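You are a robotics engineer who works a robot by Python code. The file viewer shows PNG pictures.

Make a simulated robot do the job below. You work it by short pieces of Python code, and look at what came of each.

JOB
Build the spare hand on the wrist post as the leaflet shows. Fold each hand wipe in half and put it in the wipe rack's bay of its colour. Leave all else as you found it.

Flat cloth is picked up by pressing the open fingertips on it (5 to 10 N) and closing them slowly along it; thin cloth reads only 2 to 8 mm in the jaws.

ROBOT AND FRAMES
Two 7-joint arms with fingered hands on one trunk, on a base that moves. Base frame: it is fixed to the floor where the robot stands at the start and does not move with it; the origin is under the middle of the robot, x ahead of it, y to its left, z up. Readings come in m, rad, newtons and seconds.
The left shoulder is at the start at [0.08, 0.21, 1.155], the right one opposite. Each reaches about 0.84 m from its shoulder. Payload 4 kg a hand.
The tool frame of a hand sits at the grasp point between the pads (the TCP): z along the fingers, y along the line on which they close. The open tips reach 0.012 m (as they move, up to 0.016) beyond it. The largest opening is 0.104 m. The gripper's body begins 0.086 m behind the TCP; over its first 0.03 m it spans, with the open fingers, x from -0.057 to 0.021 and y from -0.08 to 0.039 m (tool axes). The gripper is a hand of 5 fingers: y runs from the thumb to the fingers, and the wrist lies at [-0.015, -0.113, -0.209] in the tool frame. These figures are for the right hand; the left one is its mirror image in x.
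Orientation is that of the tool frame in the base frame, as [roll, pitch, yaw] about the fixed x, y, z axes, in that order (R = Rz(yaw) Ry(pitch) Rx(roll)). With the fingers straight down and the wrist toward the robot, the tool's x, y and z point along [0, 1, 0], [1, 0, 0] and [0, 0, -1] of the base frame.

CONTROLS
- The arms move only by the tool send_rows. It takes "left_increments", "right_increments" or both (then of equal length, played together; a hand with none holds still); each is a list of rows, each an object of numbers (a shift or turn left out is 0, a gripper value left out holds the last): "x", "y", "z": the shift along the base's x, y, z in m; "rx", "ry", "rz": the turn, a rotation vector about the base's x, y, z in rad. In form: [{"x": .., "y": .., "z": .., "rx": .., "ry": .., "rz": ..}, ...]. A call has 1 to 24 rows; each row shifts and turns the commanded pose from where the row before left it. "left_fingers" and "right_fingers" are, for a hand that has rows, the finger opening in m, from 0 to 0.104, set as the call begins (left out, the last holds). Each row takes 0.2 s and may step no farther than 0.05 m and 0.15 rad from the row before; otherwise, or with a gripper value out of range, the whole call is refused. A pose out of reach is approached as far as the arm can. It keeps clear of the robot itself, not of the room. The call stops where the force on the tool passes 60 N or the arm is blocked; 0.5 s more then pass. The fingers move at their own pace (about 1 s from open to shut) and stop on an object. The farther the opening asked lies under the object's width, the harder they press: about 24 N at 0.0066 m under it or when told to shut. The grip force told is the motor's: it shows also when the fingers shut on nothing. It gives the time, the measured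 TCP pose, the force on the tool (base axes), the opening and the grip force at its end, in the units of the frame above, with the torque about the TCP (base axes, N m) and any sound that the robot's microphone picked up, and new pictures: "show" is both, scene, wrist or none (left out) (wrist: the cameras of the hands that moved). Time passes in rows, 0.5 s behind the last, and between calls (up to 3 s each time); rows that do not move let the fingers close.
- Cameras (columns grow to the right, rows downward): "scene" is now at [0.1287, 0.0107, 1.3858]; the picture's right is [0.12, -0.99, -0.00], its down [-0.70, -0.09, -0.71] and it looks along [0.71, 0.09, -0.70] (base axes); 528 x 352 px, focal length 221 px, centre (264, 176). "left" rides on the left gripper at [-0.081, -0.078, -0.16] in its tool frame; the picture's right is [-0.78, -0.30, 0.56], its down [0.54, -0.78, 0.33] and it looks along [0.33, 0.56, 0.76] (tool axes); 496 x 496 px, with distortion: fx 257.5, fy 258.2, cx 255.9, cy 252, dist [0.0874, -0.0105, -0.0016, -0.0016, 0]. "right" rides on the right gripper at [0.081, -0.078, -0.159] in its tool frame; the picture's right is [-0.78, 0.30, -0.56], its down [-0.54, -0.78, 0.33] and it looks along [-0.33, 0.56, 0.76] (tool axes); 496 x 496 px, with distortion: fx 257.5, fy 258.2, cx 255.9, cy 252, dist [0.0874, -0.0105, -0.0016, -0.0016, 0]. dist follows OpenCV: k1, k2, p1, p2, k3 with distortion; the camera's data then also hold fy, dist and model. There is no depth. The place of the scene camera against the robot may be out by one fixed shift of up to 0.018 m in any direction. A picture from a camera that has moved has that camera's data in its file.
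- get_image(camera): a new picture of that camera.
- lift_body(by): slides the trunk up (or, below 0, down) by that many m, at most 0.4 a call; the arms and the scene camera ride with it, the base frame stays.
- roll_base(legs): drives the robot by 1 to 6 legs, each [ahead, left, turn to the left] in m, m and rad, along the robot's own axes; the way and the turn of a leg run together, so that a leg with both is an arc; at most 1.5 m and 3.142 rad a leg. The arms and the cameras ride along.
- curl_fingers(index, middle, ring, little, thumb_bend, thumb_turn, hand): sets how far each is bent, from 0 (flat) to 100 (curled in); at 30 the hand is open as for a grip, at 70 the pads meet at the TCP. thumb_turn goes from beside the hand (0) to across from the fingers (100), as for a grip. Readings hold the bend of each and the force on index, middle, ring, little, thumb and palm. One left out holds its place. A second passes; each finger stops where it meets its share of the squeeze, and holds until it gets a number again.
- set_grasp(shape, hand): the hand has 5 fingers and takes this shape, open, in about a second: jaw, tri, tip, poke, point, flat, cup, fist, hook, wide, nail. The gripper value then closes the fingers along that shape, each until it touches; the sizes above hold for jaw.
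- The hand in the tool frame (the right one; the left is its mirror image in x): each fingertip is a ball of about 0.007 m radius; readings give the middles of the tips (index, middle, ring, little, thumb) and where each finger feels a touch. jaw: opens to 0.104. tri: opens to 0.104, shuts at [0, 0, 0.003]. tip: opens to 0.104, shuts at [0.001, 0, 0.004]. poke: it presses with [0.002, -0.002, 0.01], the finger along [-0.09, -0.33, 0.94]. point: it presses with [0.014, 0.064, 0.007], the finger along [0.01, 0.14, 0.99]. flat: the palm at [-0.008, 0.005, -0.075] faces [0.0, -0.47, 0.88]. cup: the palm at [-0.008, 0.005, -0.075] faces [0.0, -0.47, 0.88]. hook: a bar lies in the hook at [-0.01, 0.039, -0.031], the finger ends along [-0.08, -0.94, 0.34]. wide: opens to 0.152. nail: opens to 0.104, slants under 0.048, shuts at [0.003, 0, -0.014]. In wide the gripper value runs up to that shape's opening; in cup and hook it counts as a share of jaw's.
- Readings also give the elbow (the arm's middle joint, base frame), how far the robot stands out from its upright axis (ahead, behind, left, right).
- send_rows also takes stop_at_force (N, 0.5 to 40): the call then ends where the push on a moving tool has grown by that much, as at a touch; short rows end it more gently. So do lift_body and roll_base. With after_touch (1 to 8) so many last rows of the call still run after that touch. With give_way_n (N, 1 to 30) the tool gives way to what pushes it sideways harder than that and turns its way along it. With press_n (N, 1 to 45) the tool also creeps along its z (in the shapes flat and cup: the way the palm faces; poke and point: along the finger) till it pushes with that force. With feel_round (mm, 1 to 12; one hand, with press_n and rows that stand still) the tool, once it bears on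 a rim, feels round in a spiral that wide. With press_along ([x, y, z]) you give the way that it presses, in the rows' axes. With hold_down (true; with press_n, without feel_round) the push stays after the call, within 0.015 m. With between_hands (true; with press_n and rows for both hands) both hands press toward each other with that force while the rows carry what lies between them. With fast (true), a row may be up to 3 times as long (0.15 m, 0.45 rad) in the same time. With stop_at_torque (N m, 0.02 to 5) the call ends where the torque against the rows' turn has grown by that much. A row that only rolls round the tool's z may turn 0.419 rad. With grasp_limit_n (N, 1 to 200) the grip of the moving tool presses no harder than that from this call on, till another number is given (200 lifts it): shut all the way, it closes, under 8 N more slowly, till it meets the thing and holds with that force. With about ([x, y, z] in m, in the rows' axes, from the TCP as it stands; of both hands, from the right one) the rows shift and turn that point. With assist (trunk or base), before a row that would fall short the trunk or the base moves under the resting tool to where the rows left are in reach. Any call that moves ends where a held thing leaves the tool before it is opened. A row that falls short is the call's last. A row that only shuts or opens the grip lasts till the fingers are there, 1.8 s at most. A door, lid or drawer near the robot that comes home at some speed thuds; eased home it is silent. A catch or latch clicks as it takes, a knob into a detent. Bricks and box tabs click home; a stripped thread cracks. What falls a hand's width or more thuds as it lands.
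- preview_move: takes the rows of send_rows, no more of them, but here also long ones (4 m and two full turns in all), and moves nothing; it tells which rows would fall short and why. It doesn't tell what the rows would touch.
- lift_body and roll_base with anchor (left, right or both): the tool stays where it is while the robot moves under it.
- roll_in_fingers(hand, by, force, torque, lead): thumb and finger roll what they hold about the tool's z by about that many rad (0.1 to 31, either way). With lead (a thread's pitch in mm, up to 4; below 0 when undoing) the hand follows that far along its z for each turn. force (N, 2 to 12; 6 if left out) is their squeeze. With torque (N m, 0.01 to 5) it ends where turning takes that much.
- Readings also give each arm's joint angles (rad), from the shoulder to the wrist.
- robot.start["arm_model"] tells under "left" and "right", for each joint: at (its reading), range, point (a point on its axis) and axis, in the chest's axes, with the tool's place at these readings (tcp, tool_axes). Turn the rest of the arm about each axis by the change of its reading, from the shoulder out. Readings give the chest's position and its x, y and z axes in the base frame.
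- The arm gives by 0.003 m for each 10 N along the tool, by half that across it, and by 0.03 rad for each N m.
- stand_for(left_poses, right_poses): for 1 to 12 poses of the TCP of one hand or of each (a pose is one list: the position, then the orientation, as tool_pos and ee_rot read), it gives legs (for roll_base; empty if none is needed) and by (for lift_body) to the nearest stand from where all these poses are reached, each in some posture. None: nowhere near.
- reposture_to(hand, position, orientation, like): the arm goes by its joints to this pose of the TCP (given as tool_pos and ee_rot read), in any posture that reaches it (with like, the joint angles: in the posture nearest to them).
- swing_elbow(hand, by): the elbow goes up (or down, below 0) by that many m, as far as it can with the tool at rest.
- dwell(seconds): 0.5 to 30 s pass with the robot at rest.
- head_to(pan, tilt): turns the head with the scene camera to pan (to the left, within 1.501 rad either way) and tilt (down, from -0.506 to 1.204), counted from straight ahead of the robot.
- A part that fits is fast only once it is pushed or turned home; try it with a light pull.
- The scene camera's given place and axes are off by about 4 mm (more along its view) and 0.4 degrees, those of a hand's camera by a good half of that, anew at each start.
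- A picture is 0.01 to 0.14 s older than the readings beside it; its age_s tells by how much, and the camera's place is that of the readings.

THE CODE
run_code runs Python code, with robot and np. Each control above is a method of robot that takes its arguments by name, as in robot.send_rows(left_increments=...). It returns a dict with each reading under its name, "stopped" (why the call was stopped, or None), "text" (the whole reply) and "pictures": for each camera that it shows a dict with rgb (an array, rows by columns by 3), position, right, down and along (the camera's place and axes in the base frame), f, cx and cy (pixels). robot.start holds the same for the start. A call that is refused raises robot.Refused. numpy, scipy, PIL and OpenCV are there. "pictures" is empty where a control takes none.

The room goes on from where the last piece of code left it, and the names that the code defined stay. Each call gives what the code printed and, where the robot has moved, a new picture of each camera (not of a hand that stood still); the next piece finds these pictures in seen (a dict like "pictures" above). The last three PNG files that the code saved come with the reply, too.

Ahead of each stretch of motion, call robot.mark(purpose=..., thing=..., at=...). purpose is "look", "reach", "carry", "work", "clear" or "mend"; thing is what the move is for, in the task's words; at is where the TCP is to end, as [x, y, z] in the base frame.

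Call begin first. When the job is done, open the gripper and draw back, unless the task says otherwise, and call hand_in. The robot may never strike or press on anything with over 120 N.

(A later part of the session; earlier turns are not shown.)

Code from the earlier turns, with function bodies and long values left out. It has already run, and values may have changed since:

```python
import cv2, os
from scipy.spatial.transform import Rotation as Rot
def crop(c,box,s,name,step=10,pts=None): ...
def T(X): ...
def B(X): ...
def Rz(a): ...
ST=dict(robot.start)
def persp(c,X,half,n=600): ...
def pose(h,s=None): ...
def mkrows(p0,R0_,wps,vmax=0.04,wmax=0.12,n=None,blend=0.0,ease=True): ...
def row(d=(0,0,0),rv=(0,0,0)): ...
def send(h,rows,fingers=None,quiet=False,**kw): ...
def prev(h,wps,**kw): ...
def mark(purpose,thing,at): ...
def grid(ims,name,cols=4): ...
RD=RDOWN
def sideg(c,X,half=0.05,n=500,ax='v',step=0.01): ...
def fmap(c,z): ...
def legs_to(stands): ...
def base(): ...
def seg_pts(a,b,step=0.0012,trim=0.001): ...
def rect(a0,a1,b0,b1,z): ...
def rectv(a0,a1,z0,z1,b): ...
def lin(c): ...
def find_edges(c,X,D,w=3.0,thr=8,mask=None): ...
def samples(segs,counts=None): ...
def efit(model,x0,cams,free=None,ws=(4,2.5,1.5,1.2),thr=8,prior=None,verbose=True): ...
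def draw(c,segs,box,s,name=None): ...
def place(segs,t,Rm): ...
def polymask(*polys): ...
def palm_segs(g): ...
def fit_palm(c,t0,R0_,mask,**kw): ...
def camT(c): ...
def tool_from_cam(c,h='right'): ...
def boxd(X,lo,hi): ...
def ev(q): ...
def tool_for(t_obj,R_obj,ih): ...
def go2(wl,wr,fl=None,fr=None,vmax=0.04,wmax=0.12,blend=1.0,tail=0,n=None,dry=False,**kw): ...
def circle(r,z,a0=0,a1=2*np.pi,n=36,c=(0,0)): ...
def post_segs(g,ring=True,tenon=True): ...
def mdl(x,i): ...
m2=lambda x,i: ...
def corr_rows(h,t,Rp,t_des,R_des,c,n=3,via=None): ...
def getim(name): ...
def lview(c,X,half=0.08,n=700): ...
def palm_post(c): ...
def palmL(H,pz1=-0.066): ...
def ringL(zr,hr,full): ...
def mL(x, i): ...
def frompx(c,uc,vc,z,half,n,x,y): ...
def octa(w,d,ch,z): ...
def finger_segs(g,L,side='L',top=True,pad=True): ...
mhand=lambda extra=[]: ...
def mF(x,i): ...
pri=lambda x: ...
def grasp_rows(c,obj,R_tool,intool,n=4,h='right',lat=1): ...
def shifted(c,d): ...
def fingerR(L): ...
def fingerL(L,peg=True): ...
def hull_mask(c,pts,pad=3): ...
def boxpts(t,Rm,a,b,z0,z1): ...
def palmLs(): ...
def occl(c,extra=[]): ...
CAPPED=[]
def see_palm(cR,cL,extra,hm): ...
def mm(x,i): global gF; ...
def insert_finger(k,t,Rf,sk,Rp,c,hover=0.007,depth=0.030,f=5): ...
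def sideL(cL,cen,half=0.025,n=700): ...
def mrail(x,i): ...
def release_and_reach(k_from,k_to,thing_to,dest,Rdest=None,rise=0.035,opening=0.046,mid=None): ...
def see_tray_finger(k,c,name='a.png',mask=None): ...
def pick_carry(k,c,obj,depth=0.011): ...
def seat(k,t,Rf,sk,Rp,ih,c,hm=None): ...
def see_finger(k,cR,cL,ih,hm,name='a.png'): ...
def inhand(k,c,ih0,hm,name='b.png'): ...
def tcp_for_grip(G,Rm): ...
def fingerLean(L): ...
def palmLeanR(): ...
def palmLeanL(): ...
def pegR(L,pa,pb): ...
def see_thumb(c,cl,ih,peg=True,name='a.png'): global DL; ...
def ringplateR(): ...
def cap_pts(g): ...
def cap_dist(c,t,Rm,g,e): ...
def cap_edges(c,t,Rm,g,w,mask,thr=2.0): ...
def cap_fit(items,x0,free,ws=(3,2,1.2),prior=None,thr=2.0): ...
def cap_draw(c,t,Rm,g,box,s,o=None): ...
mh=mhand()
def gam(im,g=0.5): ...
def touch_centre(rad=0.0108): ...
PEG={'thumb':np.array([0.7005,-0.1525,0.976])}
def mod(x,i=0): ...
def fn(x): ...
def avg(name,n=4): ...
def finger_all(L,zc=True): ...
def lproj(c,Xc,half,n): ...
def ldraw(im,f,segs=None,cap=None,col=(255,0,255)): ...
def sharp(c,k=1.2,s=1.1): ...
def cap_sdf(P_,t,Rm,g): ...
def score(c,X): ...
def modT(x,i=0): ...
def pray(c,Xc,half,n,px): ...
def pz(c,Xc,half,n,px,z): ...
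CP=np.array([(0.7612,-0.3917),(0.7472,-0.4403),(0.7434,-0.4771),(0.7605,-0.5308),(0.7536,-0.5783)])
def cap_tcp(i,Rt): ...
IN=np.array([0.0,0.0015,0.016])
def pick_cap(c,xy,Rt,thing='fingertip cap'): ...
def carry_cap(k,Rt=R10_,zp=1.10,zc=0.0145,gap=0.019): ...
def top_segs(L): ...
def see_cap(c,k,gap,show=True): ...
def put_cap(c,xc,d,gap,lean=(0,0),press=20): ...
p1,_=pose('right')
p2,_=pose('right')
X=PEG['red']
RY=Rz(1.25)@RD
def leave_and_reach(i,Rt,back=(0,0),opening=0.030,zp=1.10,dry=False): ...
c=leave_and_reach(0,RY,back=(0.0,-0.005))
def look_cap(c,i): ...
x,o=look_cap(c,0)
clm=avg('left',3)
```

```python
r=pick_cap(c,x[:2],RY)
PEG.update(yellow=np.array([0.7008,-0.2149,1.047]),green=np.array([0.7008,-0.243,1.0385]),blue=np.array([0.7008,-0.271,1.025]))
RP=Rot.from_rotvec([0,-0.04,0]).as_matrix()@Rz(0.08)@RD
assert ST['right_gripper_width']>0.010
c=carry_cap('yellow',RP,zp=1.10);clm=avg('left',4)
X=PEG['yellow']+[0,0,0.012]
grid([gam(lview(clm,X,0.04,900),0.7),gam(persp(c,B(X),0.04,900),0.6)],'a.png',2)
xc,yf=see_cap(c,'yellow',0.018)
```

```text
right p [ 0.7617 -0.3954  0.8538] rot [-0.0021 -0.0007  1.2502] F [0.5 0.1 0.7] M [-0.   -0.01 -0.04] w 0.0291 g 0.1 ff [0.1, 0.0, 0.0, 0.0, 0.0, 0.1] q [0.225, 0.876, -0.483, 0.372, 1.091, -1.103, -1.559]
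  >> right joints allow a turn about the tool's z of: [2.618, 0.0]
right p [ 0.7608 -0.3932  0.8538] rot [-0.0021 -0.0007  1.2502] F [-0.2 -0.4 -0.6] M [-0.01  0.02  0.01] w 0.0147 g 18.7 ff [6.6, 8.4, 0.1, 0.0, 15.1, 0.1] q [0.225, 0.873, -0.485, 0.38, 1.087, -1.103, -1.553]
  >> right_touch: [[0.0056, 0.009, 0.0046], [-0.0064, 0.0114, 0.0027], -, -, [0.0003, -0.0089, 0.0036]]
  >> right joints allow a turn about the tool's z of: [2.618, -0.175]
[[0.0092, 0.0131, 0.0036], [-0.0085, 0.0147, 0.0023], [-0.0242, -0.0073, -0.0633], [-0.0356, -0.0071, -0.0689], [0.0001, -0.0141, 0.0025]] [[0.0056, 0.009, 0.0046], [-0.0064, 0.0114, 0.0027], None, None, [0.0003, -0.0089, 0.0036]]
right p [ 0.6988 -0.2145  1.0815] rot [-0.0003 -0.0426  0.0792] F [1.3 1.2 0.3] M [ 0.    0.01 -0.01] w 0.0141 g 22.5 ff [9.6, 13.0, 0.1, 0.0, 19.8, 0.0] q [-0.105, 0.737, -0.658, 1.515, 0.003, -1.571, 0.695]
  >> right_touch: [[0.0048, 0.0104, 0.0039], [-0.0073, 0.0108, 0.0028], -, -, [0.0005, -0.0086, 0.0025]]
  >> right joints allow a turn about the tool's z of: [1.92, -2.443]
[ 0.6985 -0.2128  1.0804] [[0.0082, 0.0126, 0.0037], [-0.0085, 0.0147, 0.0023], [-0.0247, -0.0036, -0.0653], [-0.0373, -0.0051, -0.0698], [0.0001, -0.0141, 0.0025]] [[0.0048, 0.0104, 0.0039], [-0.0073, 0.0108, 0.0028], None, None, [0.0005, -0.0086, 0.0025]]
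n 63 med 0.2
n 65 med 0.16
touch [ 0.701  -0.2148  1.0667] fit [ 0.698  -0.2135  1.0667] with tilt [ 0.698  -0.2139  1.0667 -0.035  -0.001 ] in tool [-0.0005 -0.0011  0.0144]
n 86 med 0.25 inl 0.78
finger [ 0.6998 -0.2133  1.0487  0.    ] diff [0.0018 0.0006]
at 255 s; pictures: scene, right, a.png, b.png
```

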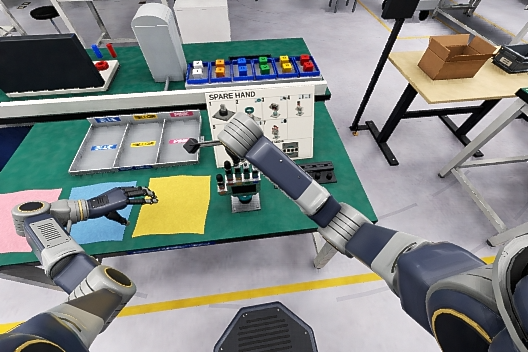

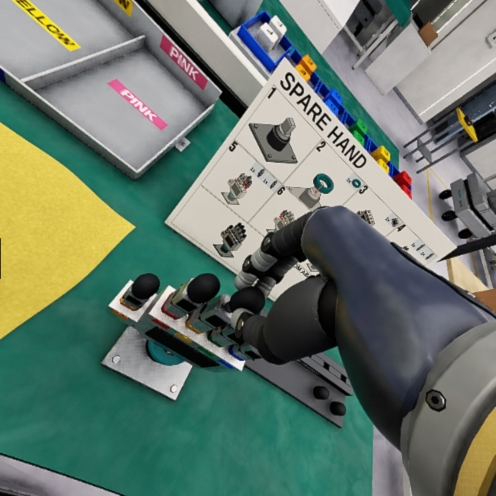

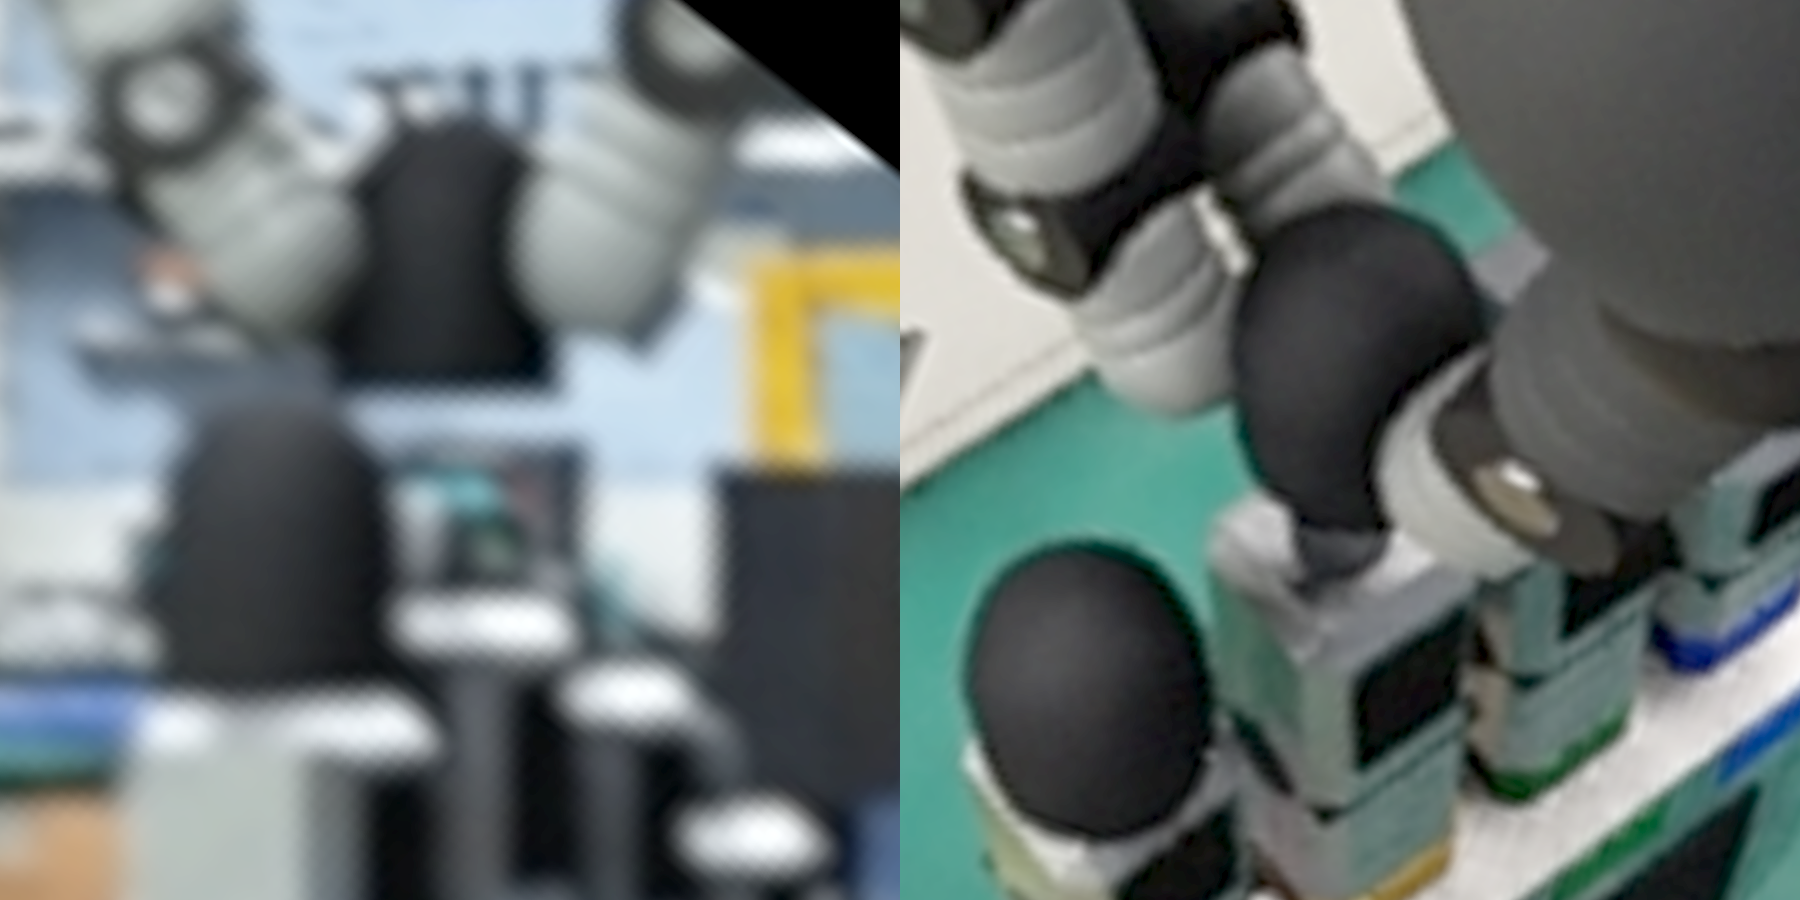

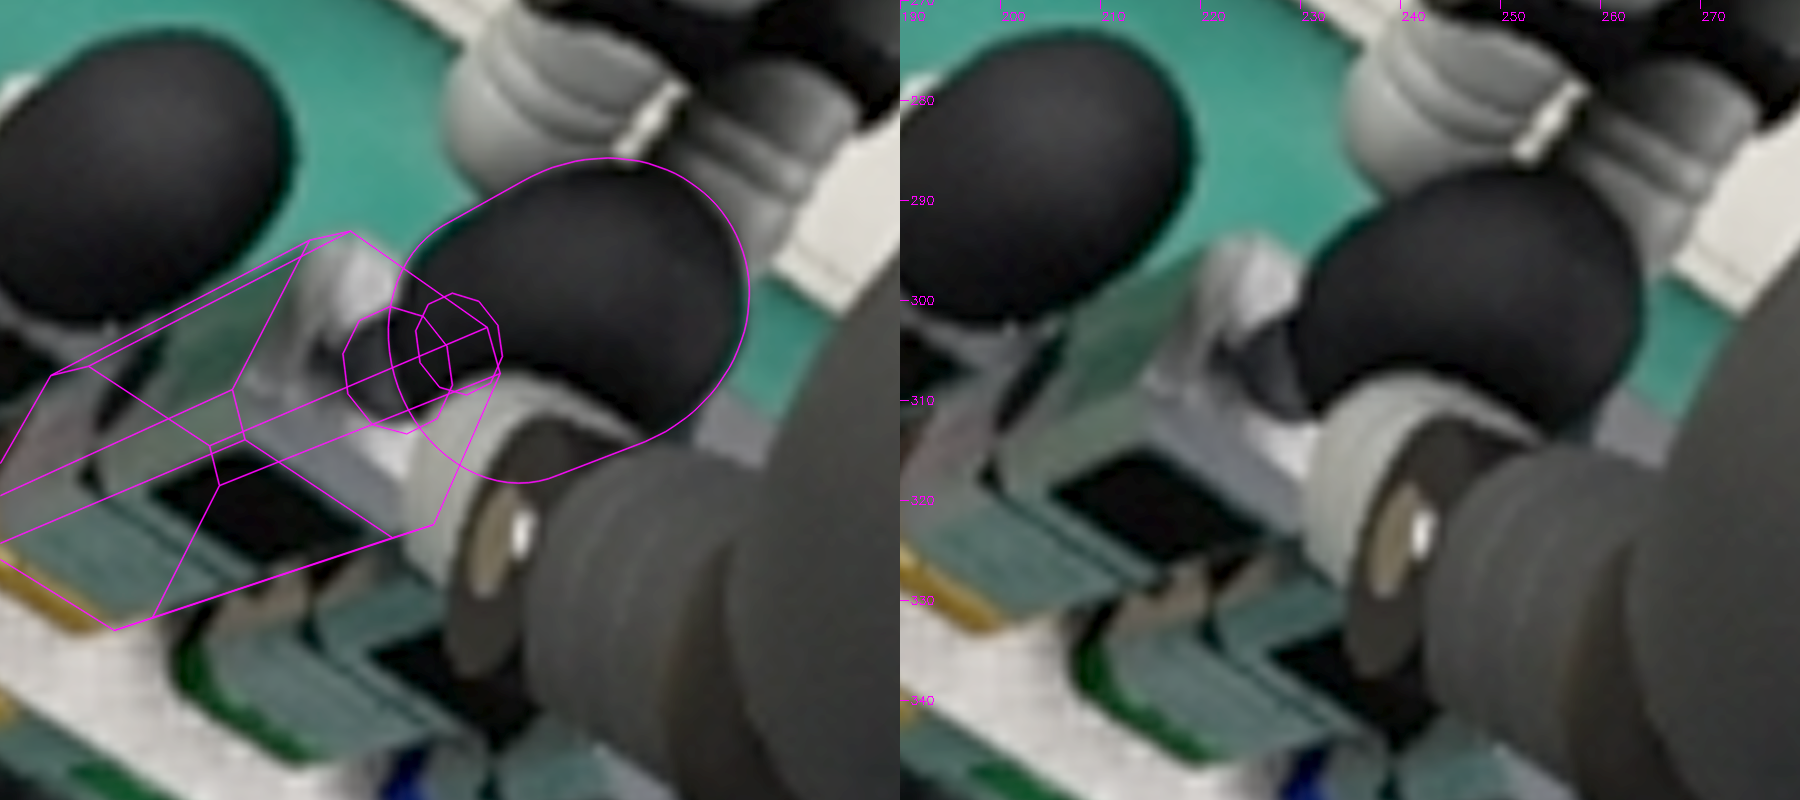

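```python
def put_cap(c,xc,d,gap,lean=(0,0),press=20,stop=10):
    p,Rm=tool_from_cam(c);dR=Rot.from_rotvec([-lean[0],-lean[1],0]).as_matrix()
    dz=max(0.001,gap-0.0135)
    pd=xc[:3]+[d[0],d[1],-dz]+dR@(p-xc[:3])
    p0,_=pose('right')
    rows=mkrows(p,Rm,[(pd,dR@Rm)],n=1,ease=False)
    r=send('right',rows+[row((0,0,-0.003))]*7,stop_at_force=stop)
    p1,_=pose('right');went=p0[2]-p1[2]+(pd[2]-p[2]+dz);print('went',went,'gap left',gap-went)
    if gap-went<0.0065 and 'snap' not in r['text']:
        mark('work','fingertip cap',p1-[0,0,gap-went])
        r=send('right',[row()]*5,press_n=press,press_along=[0,0,-1]);p2,_=pose('right');print('pressed',p2-p1,ST['right_fingertips'])
    return r
r=put_cap(c,xc,(0.0014,0.0005),0.019,lean=(-0.02,0))
c=getim('right');clm=avg('left',4);X=PEG['yellow']
grid([gam(lview(clm,X,0.04,900),0.7),gam(persp(c,B(X),0.04,900),0.6)],'a.png',2)
```

```text
right p [ 0.7003 -0.2142  1.0654] rot [ 0.019  -0.0479  0.0828] F [ 0.4 -0.8 -0.2] M [0.02 0.01 0.01] w 0.0145 g 21.6 ff [9.4, 12.7, 0.0, 0.0, 20.0, 0.0] q [-0.098, 0.698, -0.658, 1.503, -0.01, -1.511, 0.702]
  STOPPED: stopped in row 8 (right hand): the force on the tool changed by as much as was asked; the commanded pose now lies on the row's line, as far along as the tool got
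  >> right_touch: [[0.0048, 0.0097, 0.0045], [-0.0066, 0.0113, 0.0035], -, -, [-0.0004, -0.0084, 0.0022]]
  >> right joints allow a turn about the tool's z of: [1.92, -2.443]
  >> stopped in row 8 (right hand): the force on the tool changed by as much as was asked; the commanded pose now lies on the row's line, as far along as the tool got
went 0.016107350892227305 gap left 0.002892649107772694
right p [ 0.7005 -0.2132  1.0602] rot [ 0.0254 -0.0556  0.0835] F [-0.7  0.4 17.5] M [-0.01 -0.01  0.01] w 0.0162 g 21.5 ff [10.1, 12.3, 0.0, 0.0, 22.1, 0.0] q [-0.094, 0.684, -0.656, 1.492, -0.016, -1.48, 0.702]
  >> right_touch: [[0.0061, 0.0085, 0.0033], [-0.0077, 0.0091, 0.0028], -, -, [-0.0007, -0.0102, 0.0039]]
  >> right joints allow a turn about the tool's z of: [1.92, -2.443]
  >> heard: snap
pressed [ 0.0002  0.001  -0.0052] [[0.0087, 0.0116, 0.0028], [-0.0088, 0.0139, 0.0017], [-0.0247, -0.0036, -0.0653], [-0.0373, -0.0051, -0.0698], [-0.0011, -0.0147, 0.0018]]
at 259 s; pictures: scene, right, a.png
```

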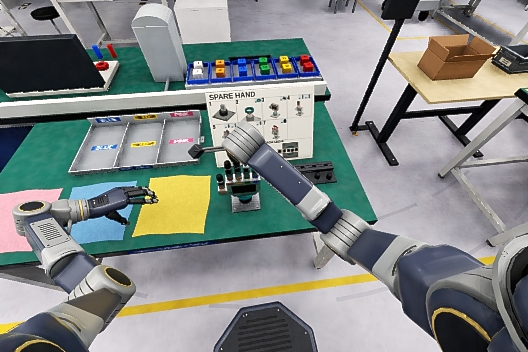

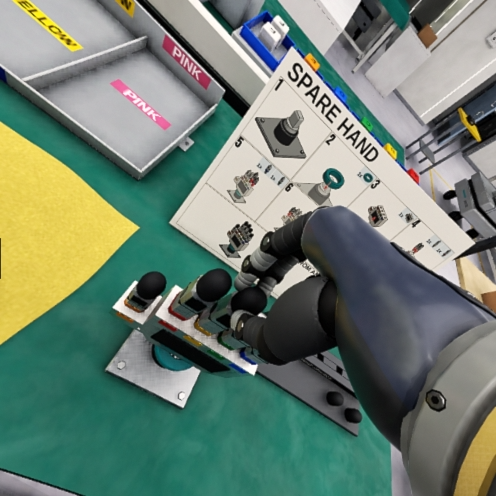

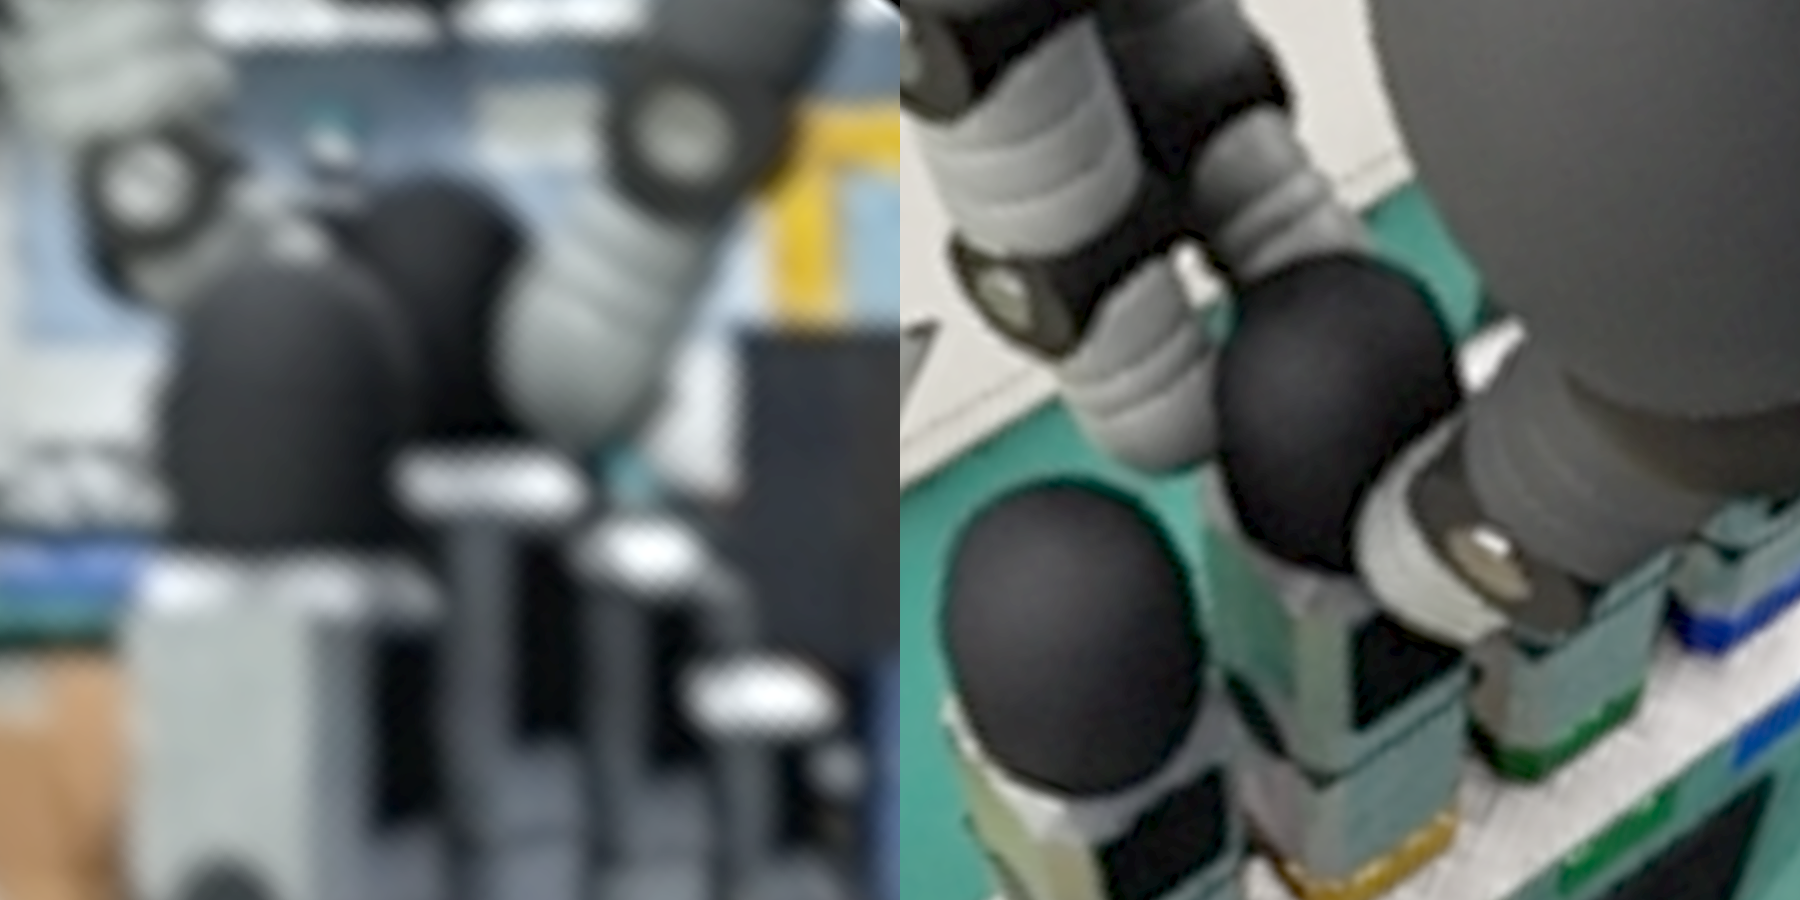

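```python
CAPPED.append('yellow')
c=leave_and_reach(4,RD,opening=0.029,zp=1.10)
x,o=look_cap(c,4)
x3=cap_fit([(c,mh,fn)],[*CP[3],0.838,0,0],[0,1],ws=(5,3,2,1.2));print(x3)
grid([o],'a.png',1)
```

```text
right p [ 0.7005 -0.214   1.0625] rot [ 0.0191 -0.0488  0.0838] F [-0.2 -0.5  4.9] M [-0.06  0.02  0.01] w 0.0147 g 21.6 ff [9.9, 10.9, 0.1, 0.0, 19.8, 0.0] q [-0.096, 0.688, -0.656, 1.497, -0.014, -1.497, 0.698]
  >> right_touch: [[0.0065, 0.0081, 0.0031], [-0.0086, 0.0099, 0.0033], -, -, [-0.0008, -0.0107, 0.003]]
  >> right joints allow a turn about the tool's z of: [1.92, -2.443]
right p [ 0.7505 -0.5794  0.8801] rot [ 0.002   0.0046 -0.0068] F [-0.3 -1.   0.8] M [ 0.03 -0.02  0.  ] w 0.0307 g 0.1 ff [0.0, 0.0, 0.0, 0.0, 0.0, 0.0] q [0.588, 0.504, -0.401, 1.049, 0.354, -0.895, -0.272]
  >> right joints allow a turn about the tool's z of: [1.745, -1.047]
n 79 med 0.13
[ 0.7537 -0.5791  0.838   0.      0.    ] [ 0.75   -0.5808  0.8798] [0.0016 0.0039 0.0418]
n 83 med 0.19
[ 0.7606 -0.5321  0.838   0.      0.    ]
at 265 s; pictures: scene, right, a.png
```

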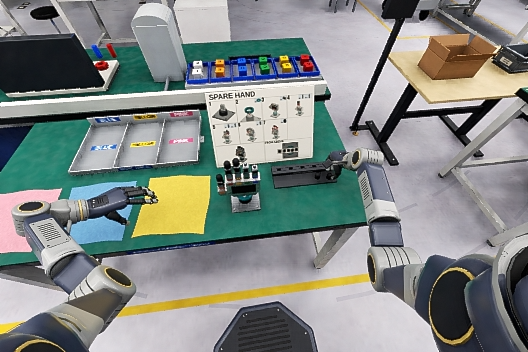

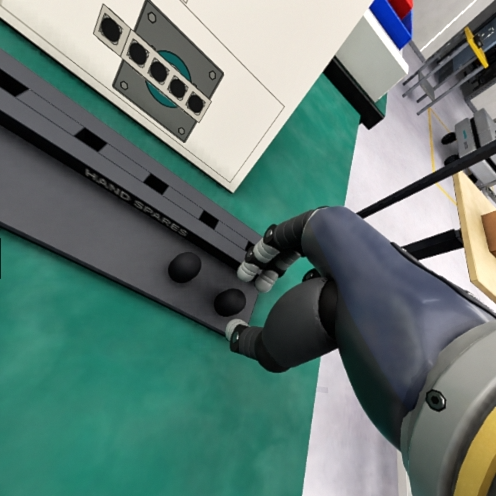

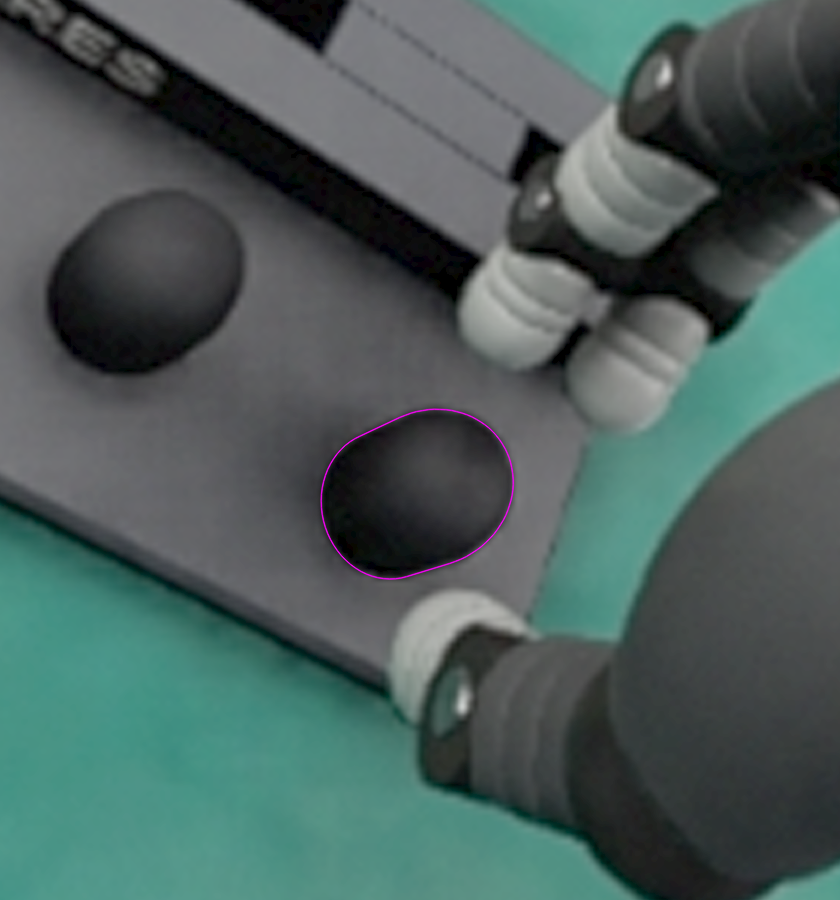

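```python
CP[3]=x3[:2]
r=pick_cap(c,x[:2],RD)
PEG.update(green=np.array([0.7010,-0.2422,1.0385]),blue=np.array([0.7010,-0.270,1.025]))
RP=Rot.from_rotvec([0.01,-0.04,0]).as_matrix()@Rz(0.03)@RD
assert ST['right_gripper_width']>0.010
c=carry_cap('green',RP,zp=1.085);clm=avg('left',4)
X=PEG['green']+[0,0,0.012]
grid([gam(lview(clm,X,0.04,900),0.7),gam(persp(c,B(X),0.04,900),0.6)],'a.png',2)
xc,yf=see_cap(c,'green',0.0185)
```

```text
right p [ 0.7521 -0.5782  0.8549] rot [-0.001  -0.0056  0.0052] F [-0.2 -0.8  1.7] M [-0.01 -0.04 -0.01] w 0.0306 g 0.0 ff [0.0, 2.2, 0.0, 0.0, 0.0, 0.0] q [0.572, 0.51, -0.4, 0.953, 0.38, -0.799, -0.309]
  >> right_touch: [-, [-0.0094, 0.0373, -0.0002], -, -, -]
  >> right joints allow a turn about the tool's z of: [1.745, -1.047]
right p [ 0.7524 -0.5776  0.8526] rot [-0.001  -0.0036  0.0022] F [-0.2 -0.2 -0.1] M [-0.03  0.04  0.01] w 0.0147 g 18.3 ff [7.5, 8.3, 0.0, 0.1, 15.1, 0.1] q [0.571, 0.508, -0.401, 0.953, 0.379, -0.799, -0.307]
  >> right_touch: [[0.0064, 0.0094, 0.0037], [-0.0061, 0.0095, 0.0038], -, -, [0.0022, -0.0098, 0.0031]]
  >> right joints allow a turn about the tool's z of: [1.745, -1.047]
[[0.0087, 0.0138, 0.0042], [-0.0093, 0.0123, 0.0035], [-0.0242, -0.007, -0.0637], [-0.0369, -0.0072, -0.0683], [0.0007, -0.0156, 0.0012]] [[0.0064, 0.0094, 0.0037], [-0.0061, 0.0095, 0.0038], None, None, [0.0022, -0.0098, 0.0031]]
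right p [ 0.6996 -0.2406  1.0731] rot [ 0.0106 -0.0374  0.03  ] F [-0.1  0.1 -0.3] M [ 0.01 -0.03  0.  ] w 0.0134 g 22.0 ff [10.5, 9.1, 0.0, 0.0, 19.5, 0.0] q [-0.07, 0.679, -0.616, 1.55, -0.03, -1.564, 0.674]
  >> right_touch: [[0.0067, 0.0104, 0.0045], [-0.0072, 0.0086, 0.0048], -, -, [0.0002, -0.0101, 0.0024]]
  >> right joints allow a turn about the tool's z of: [2.094, -2.618]
[ 0.6997 -0.2424  1.072 ] [[0.0078, 0.0141, 0.0038], [-0.0101, 0.0116, 0.0042], [-0.0249, -0.0045, -0.0652], [-0.037, -0.0047, -0.0706], [0.0007, -0.0156, 0.0012]] [[0.0067, 0.0104, 0.0045], [-0.0072, 0.0086, 0.0048], None, None, [0.0002, -0.0101, 0.0024]]
n 62 med 0.16
n 63 med 0.12
touch [ 0.7024 -0.2388  1.0578] fit [ 0.6998 -0.2378  1.0578] with tilt [ 0.7002 -0.238   1.0578 -0.0223 -0.026 ] in tool [ 0.0016 -0.0011  0.0144]
n 80 med 0.299 inl 0.71
finger [ 0.7009 -0.2423  1.0393  0.    ] diff [ 0.0007 -0.0042]
at 272 s; pictures: scene, right, a.png, b.png
```

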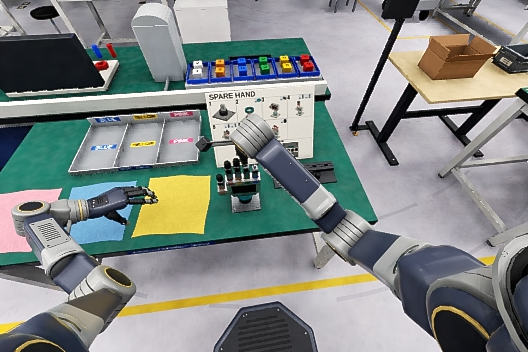

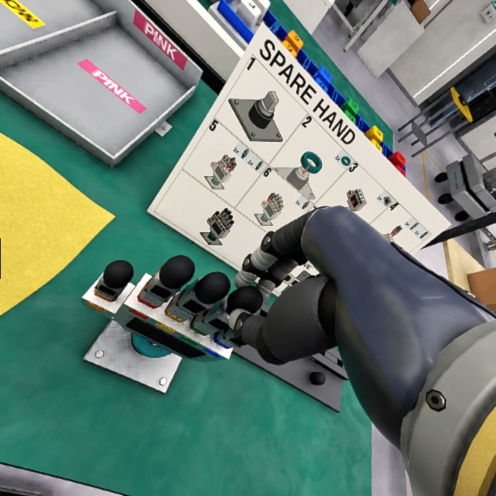

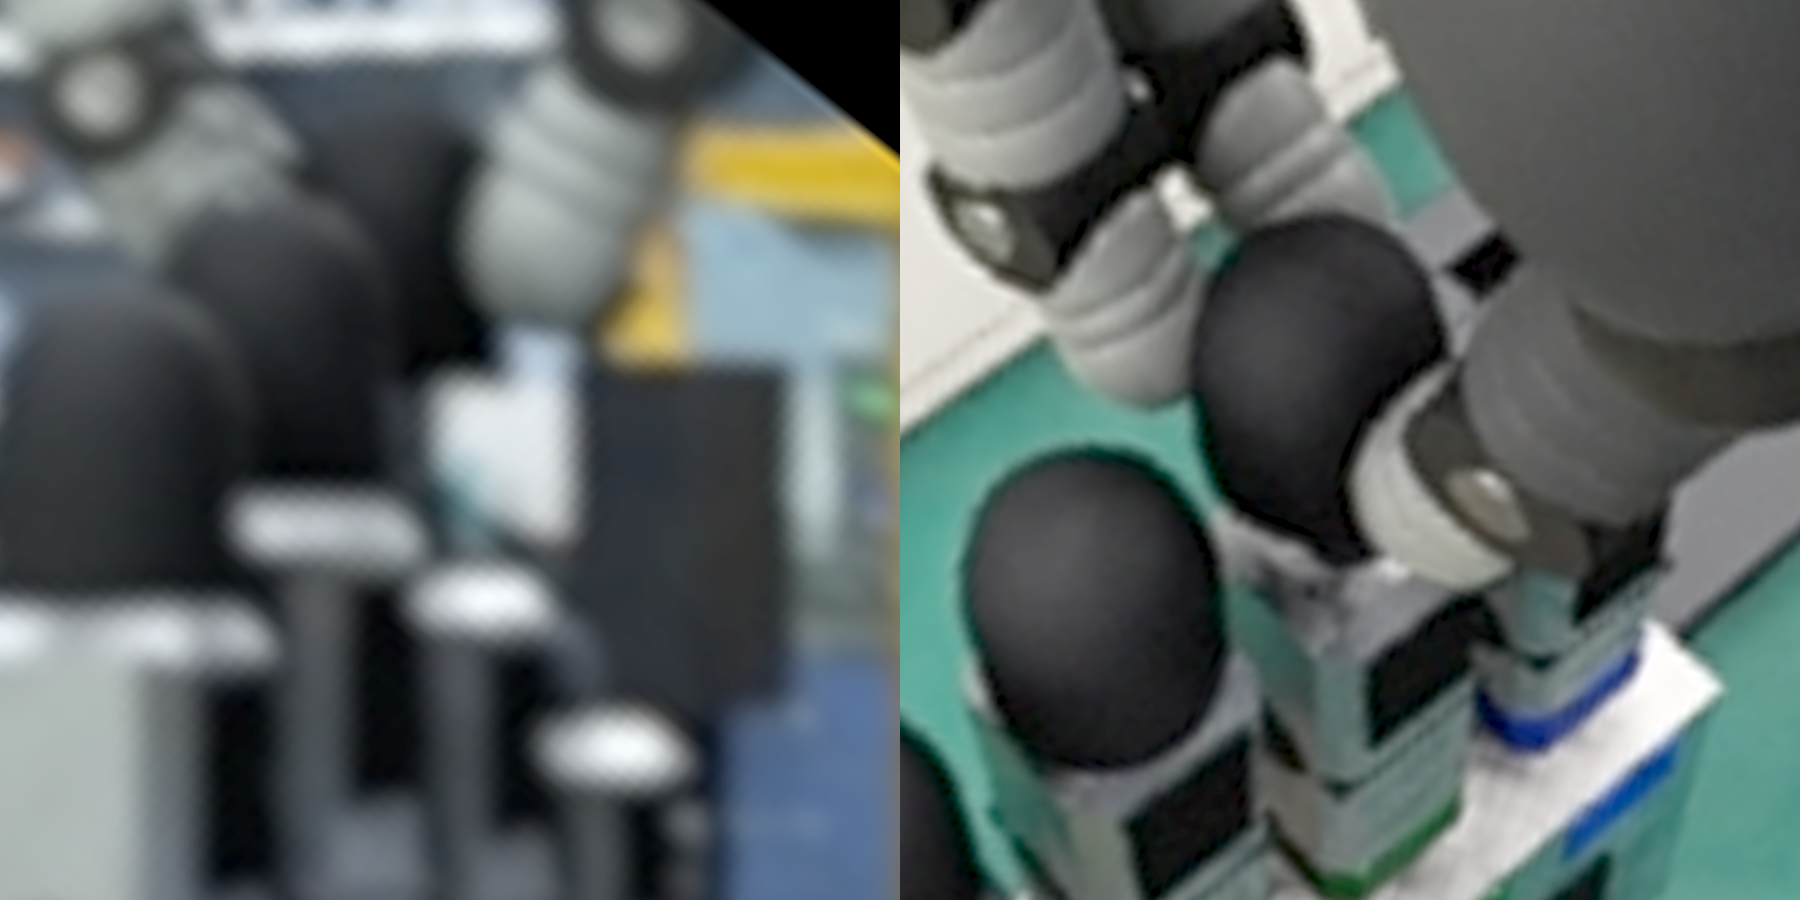

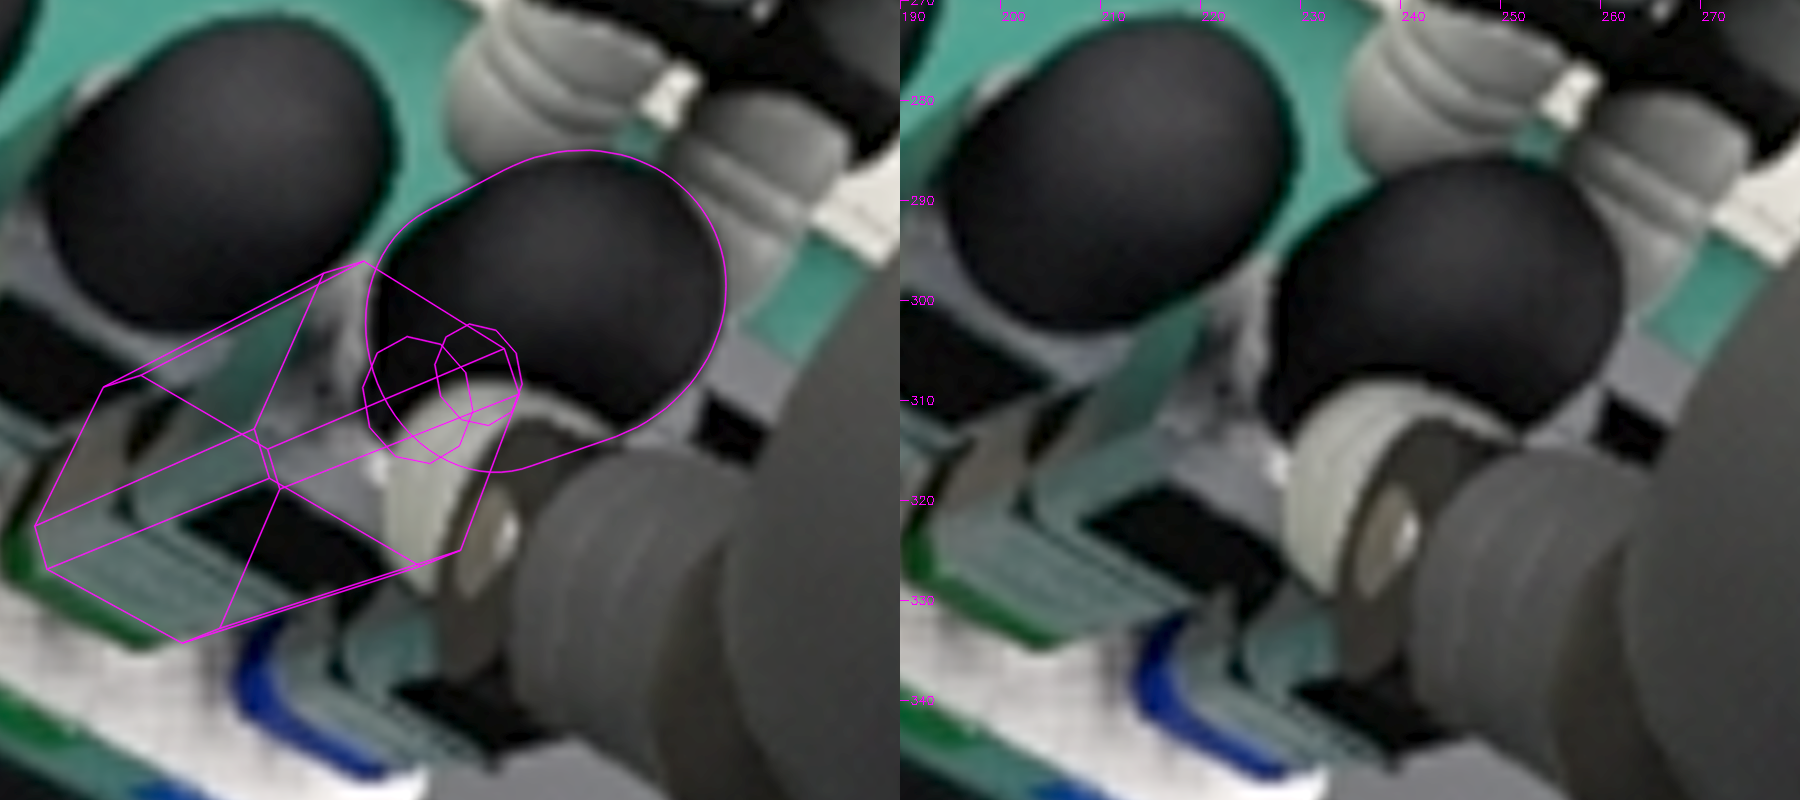

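```python
zg=xc[2]-0.0175
xy=cap_fit([(c,None,fn)],[0.700,-0.2135,zg+0.0086,0,0],[0,1],ws=(4,3,2,1.2));xr=cap_fit([(c,None,fn)],[0.700,-0.186,zg-0.0006,0,0],[0,1],ws=(4,3,2,1.2))
print(xr,xy,'extrap green',xy[:2]+(xy[:2]-xr[:2]),'cap',xc[:3])
xc,yf=see_cap(c,'green',0.0175)
```

```text
n 87 med 0.11
n 88 med 0.1
[ 0.7004 -0.1861  1.0397  0.      0.    ] [ 0.6998 -0.2132  1.0489  0.      0.    ] extrap green [ 0.6993 -0.2402] cap [ 0.7002 -0.238   1.0578]
n 62 med 0.16
n 63 med 0.12
touch [ 0.7024 -0.2388  1.0578] fit [ 0.6998 -0.2378  1.0578] with tilt [ 0.7002 -0.238   1.0578 -0.0223 -0.026 ] in tool [ 0.0016 -0.0011  0.0144]
n 80 med 0.299 inl 0.7
finger [ 0.7005 -0.2419  1.0403  0.    ] diff [ 0.0003 -0.0039]
at 272 s; pictures: b.png
```

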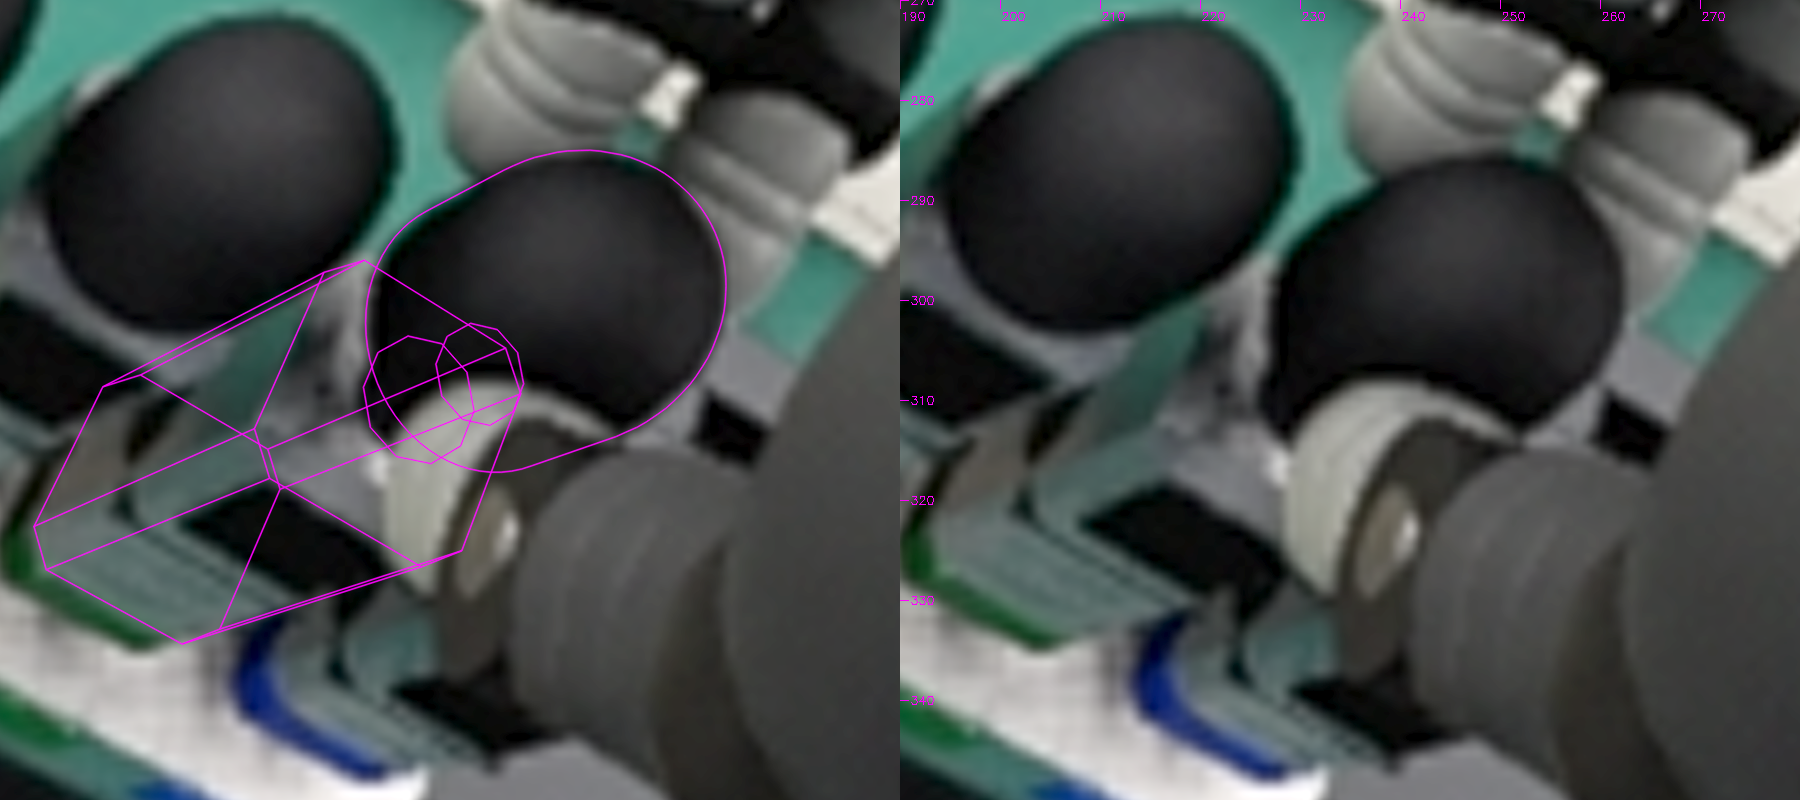

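```python
r=put_cap(c,xc,(-0.0006,-0.0034),0.018,lean=(-0.01,-0.015))
c=getim('right');clm=avg('left',4);X=PEG['green']
grid([gam(lview(clm,X,0.04,900),0.7),gam(persp(c,B(X),0.04,900),0.6)],'a.png',2)
```

```text
right p [ 0.7018 -0.2453  1.0585] rot [ 0.0204 -0.0243  0.03  ] F [ 0.4 -0.1  0.2] M [ 0.03 -0.01  0.03] w 0.0129 g 22.1 ff [11.3, 12.2, 0.1, 0.0, 20.3, 0.0] q [-0.056, 0.646, -0.611, 1.543, -0.03, -1.529, 0.665]
  STOPPED: stopped in row 8 (right hand): the force on the tool changed by as much as was asked; the commanded pose now lies on the row's line, as far along as the tool got
  >> right_touch: [[0.0082, 0.0098, 0.0047], [-0.0056, 0.0098, 0.005], -, -, [0.0024, -0.01, 0.0028]]
  >> right joints allow a turn about the tool's z of: [2.094, -2.618]
  >> heard: snap
  >> stopped in row 8 (right hand): the force on the tool changed by as much as was asked; the commanded pose now lies on the row's line, as far along as the tool got
went 0.014571603693363683 gap left 0.0034283963066363155
at 274 s; pictures: scene, right, a.png
```

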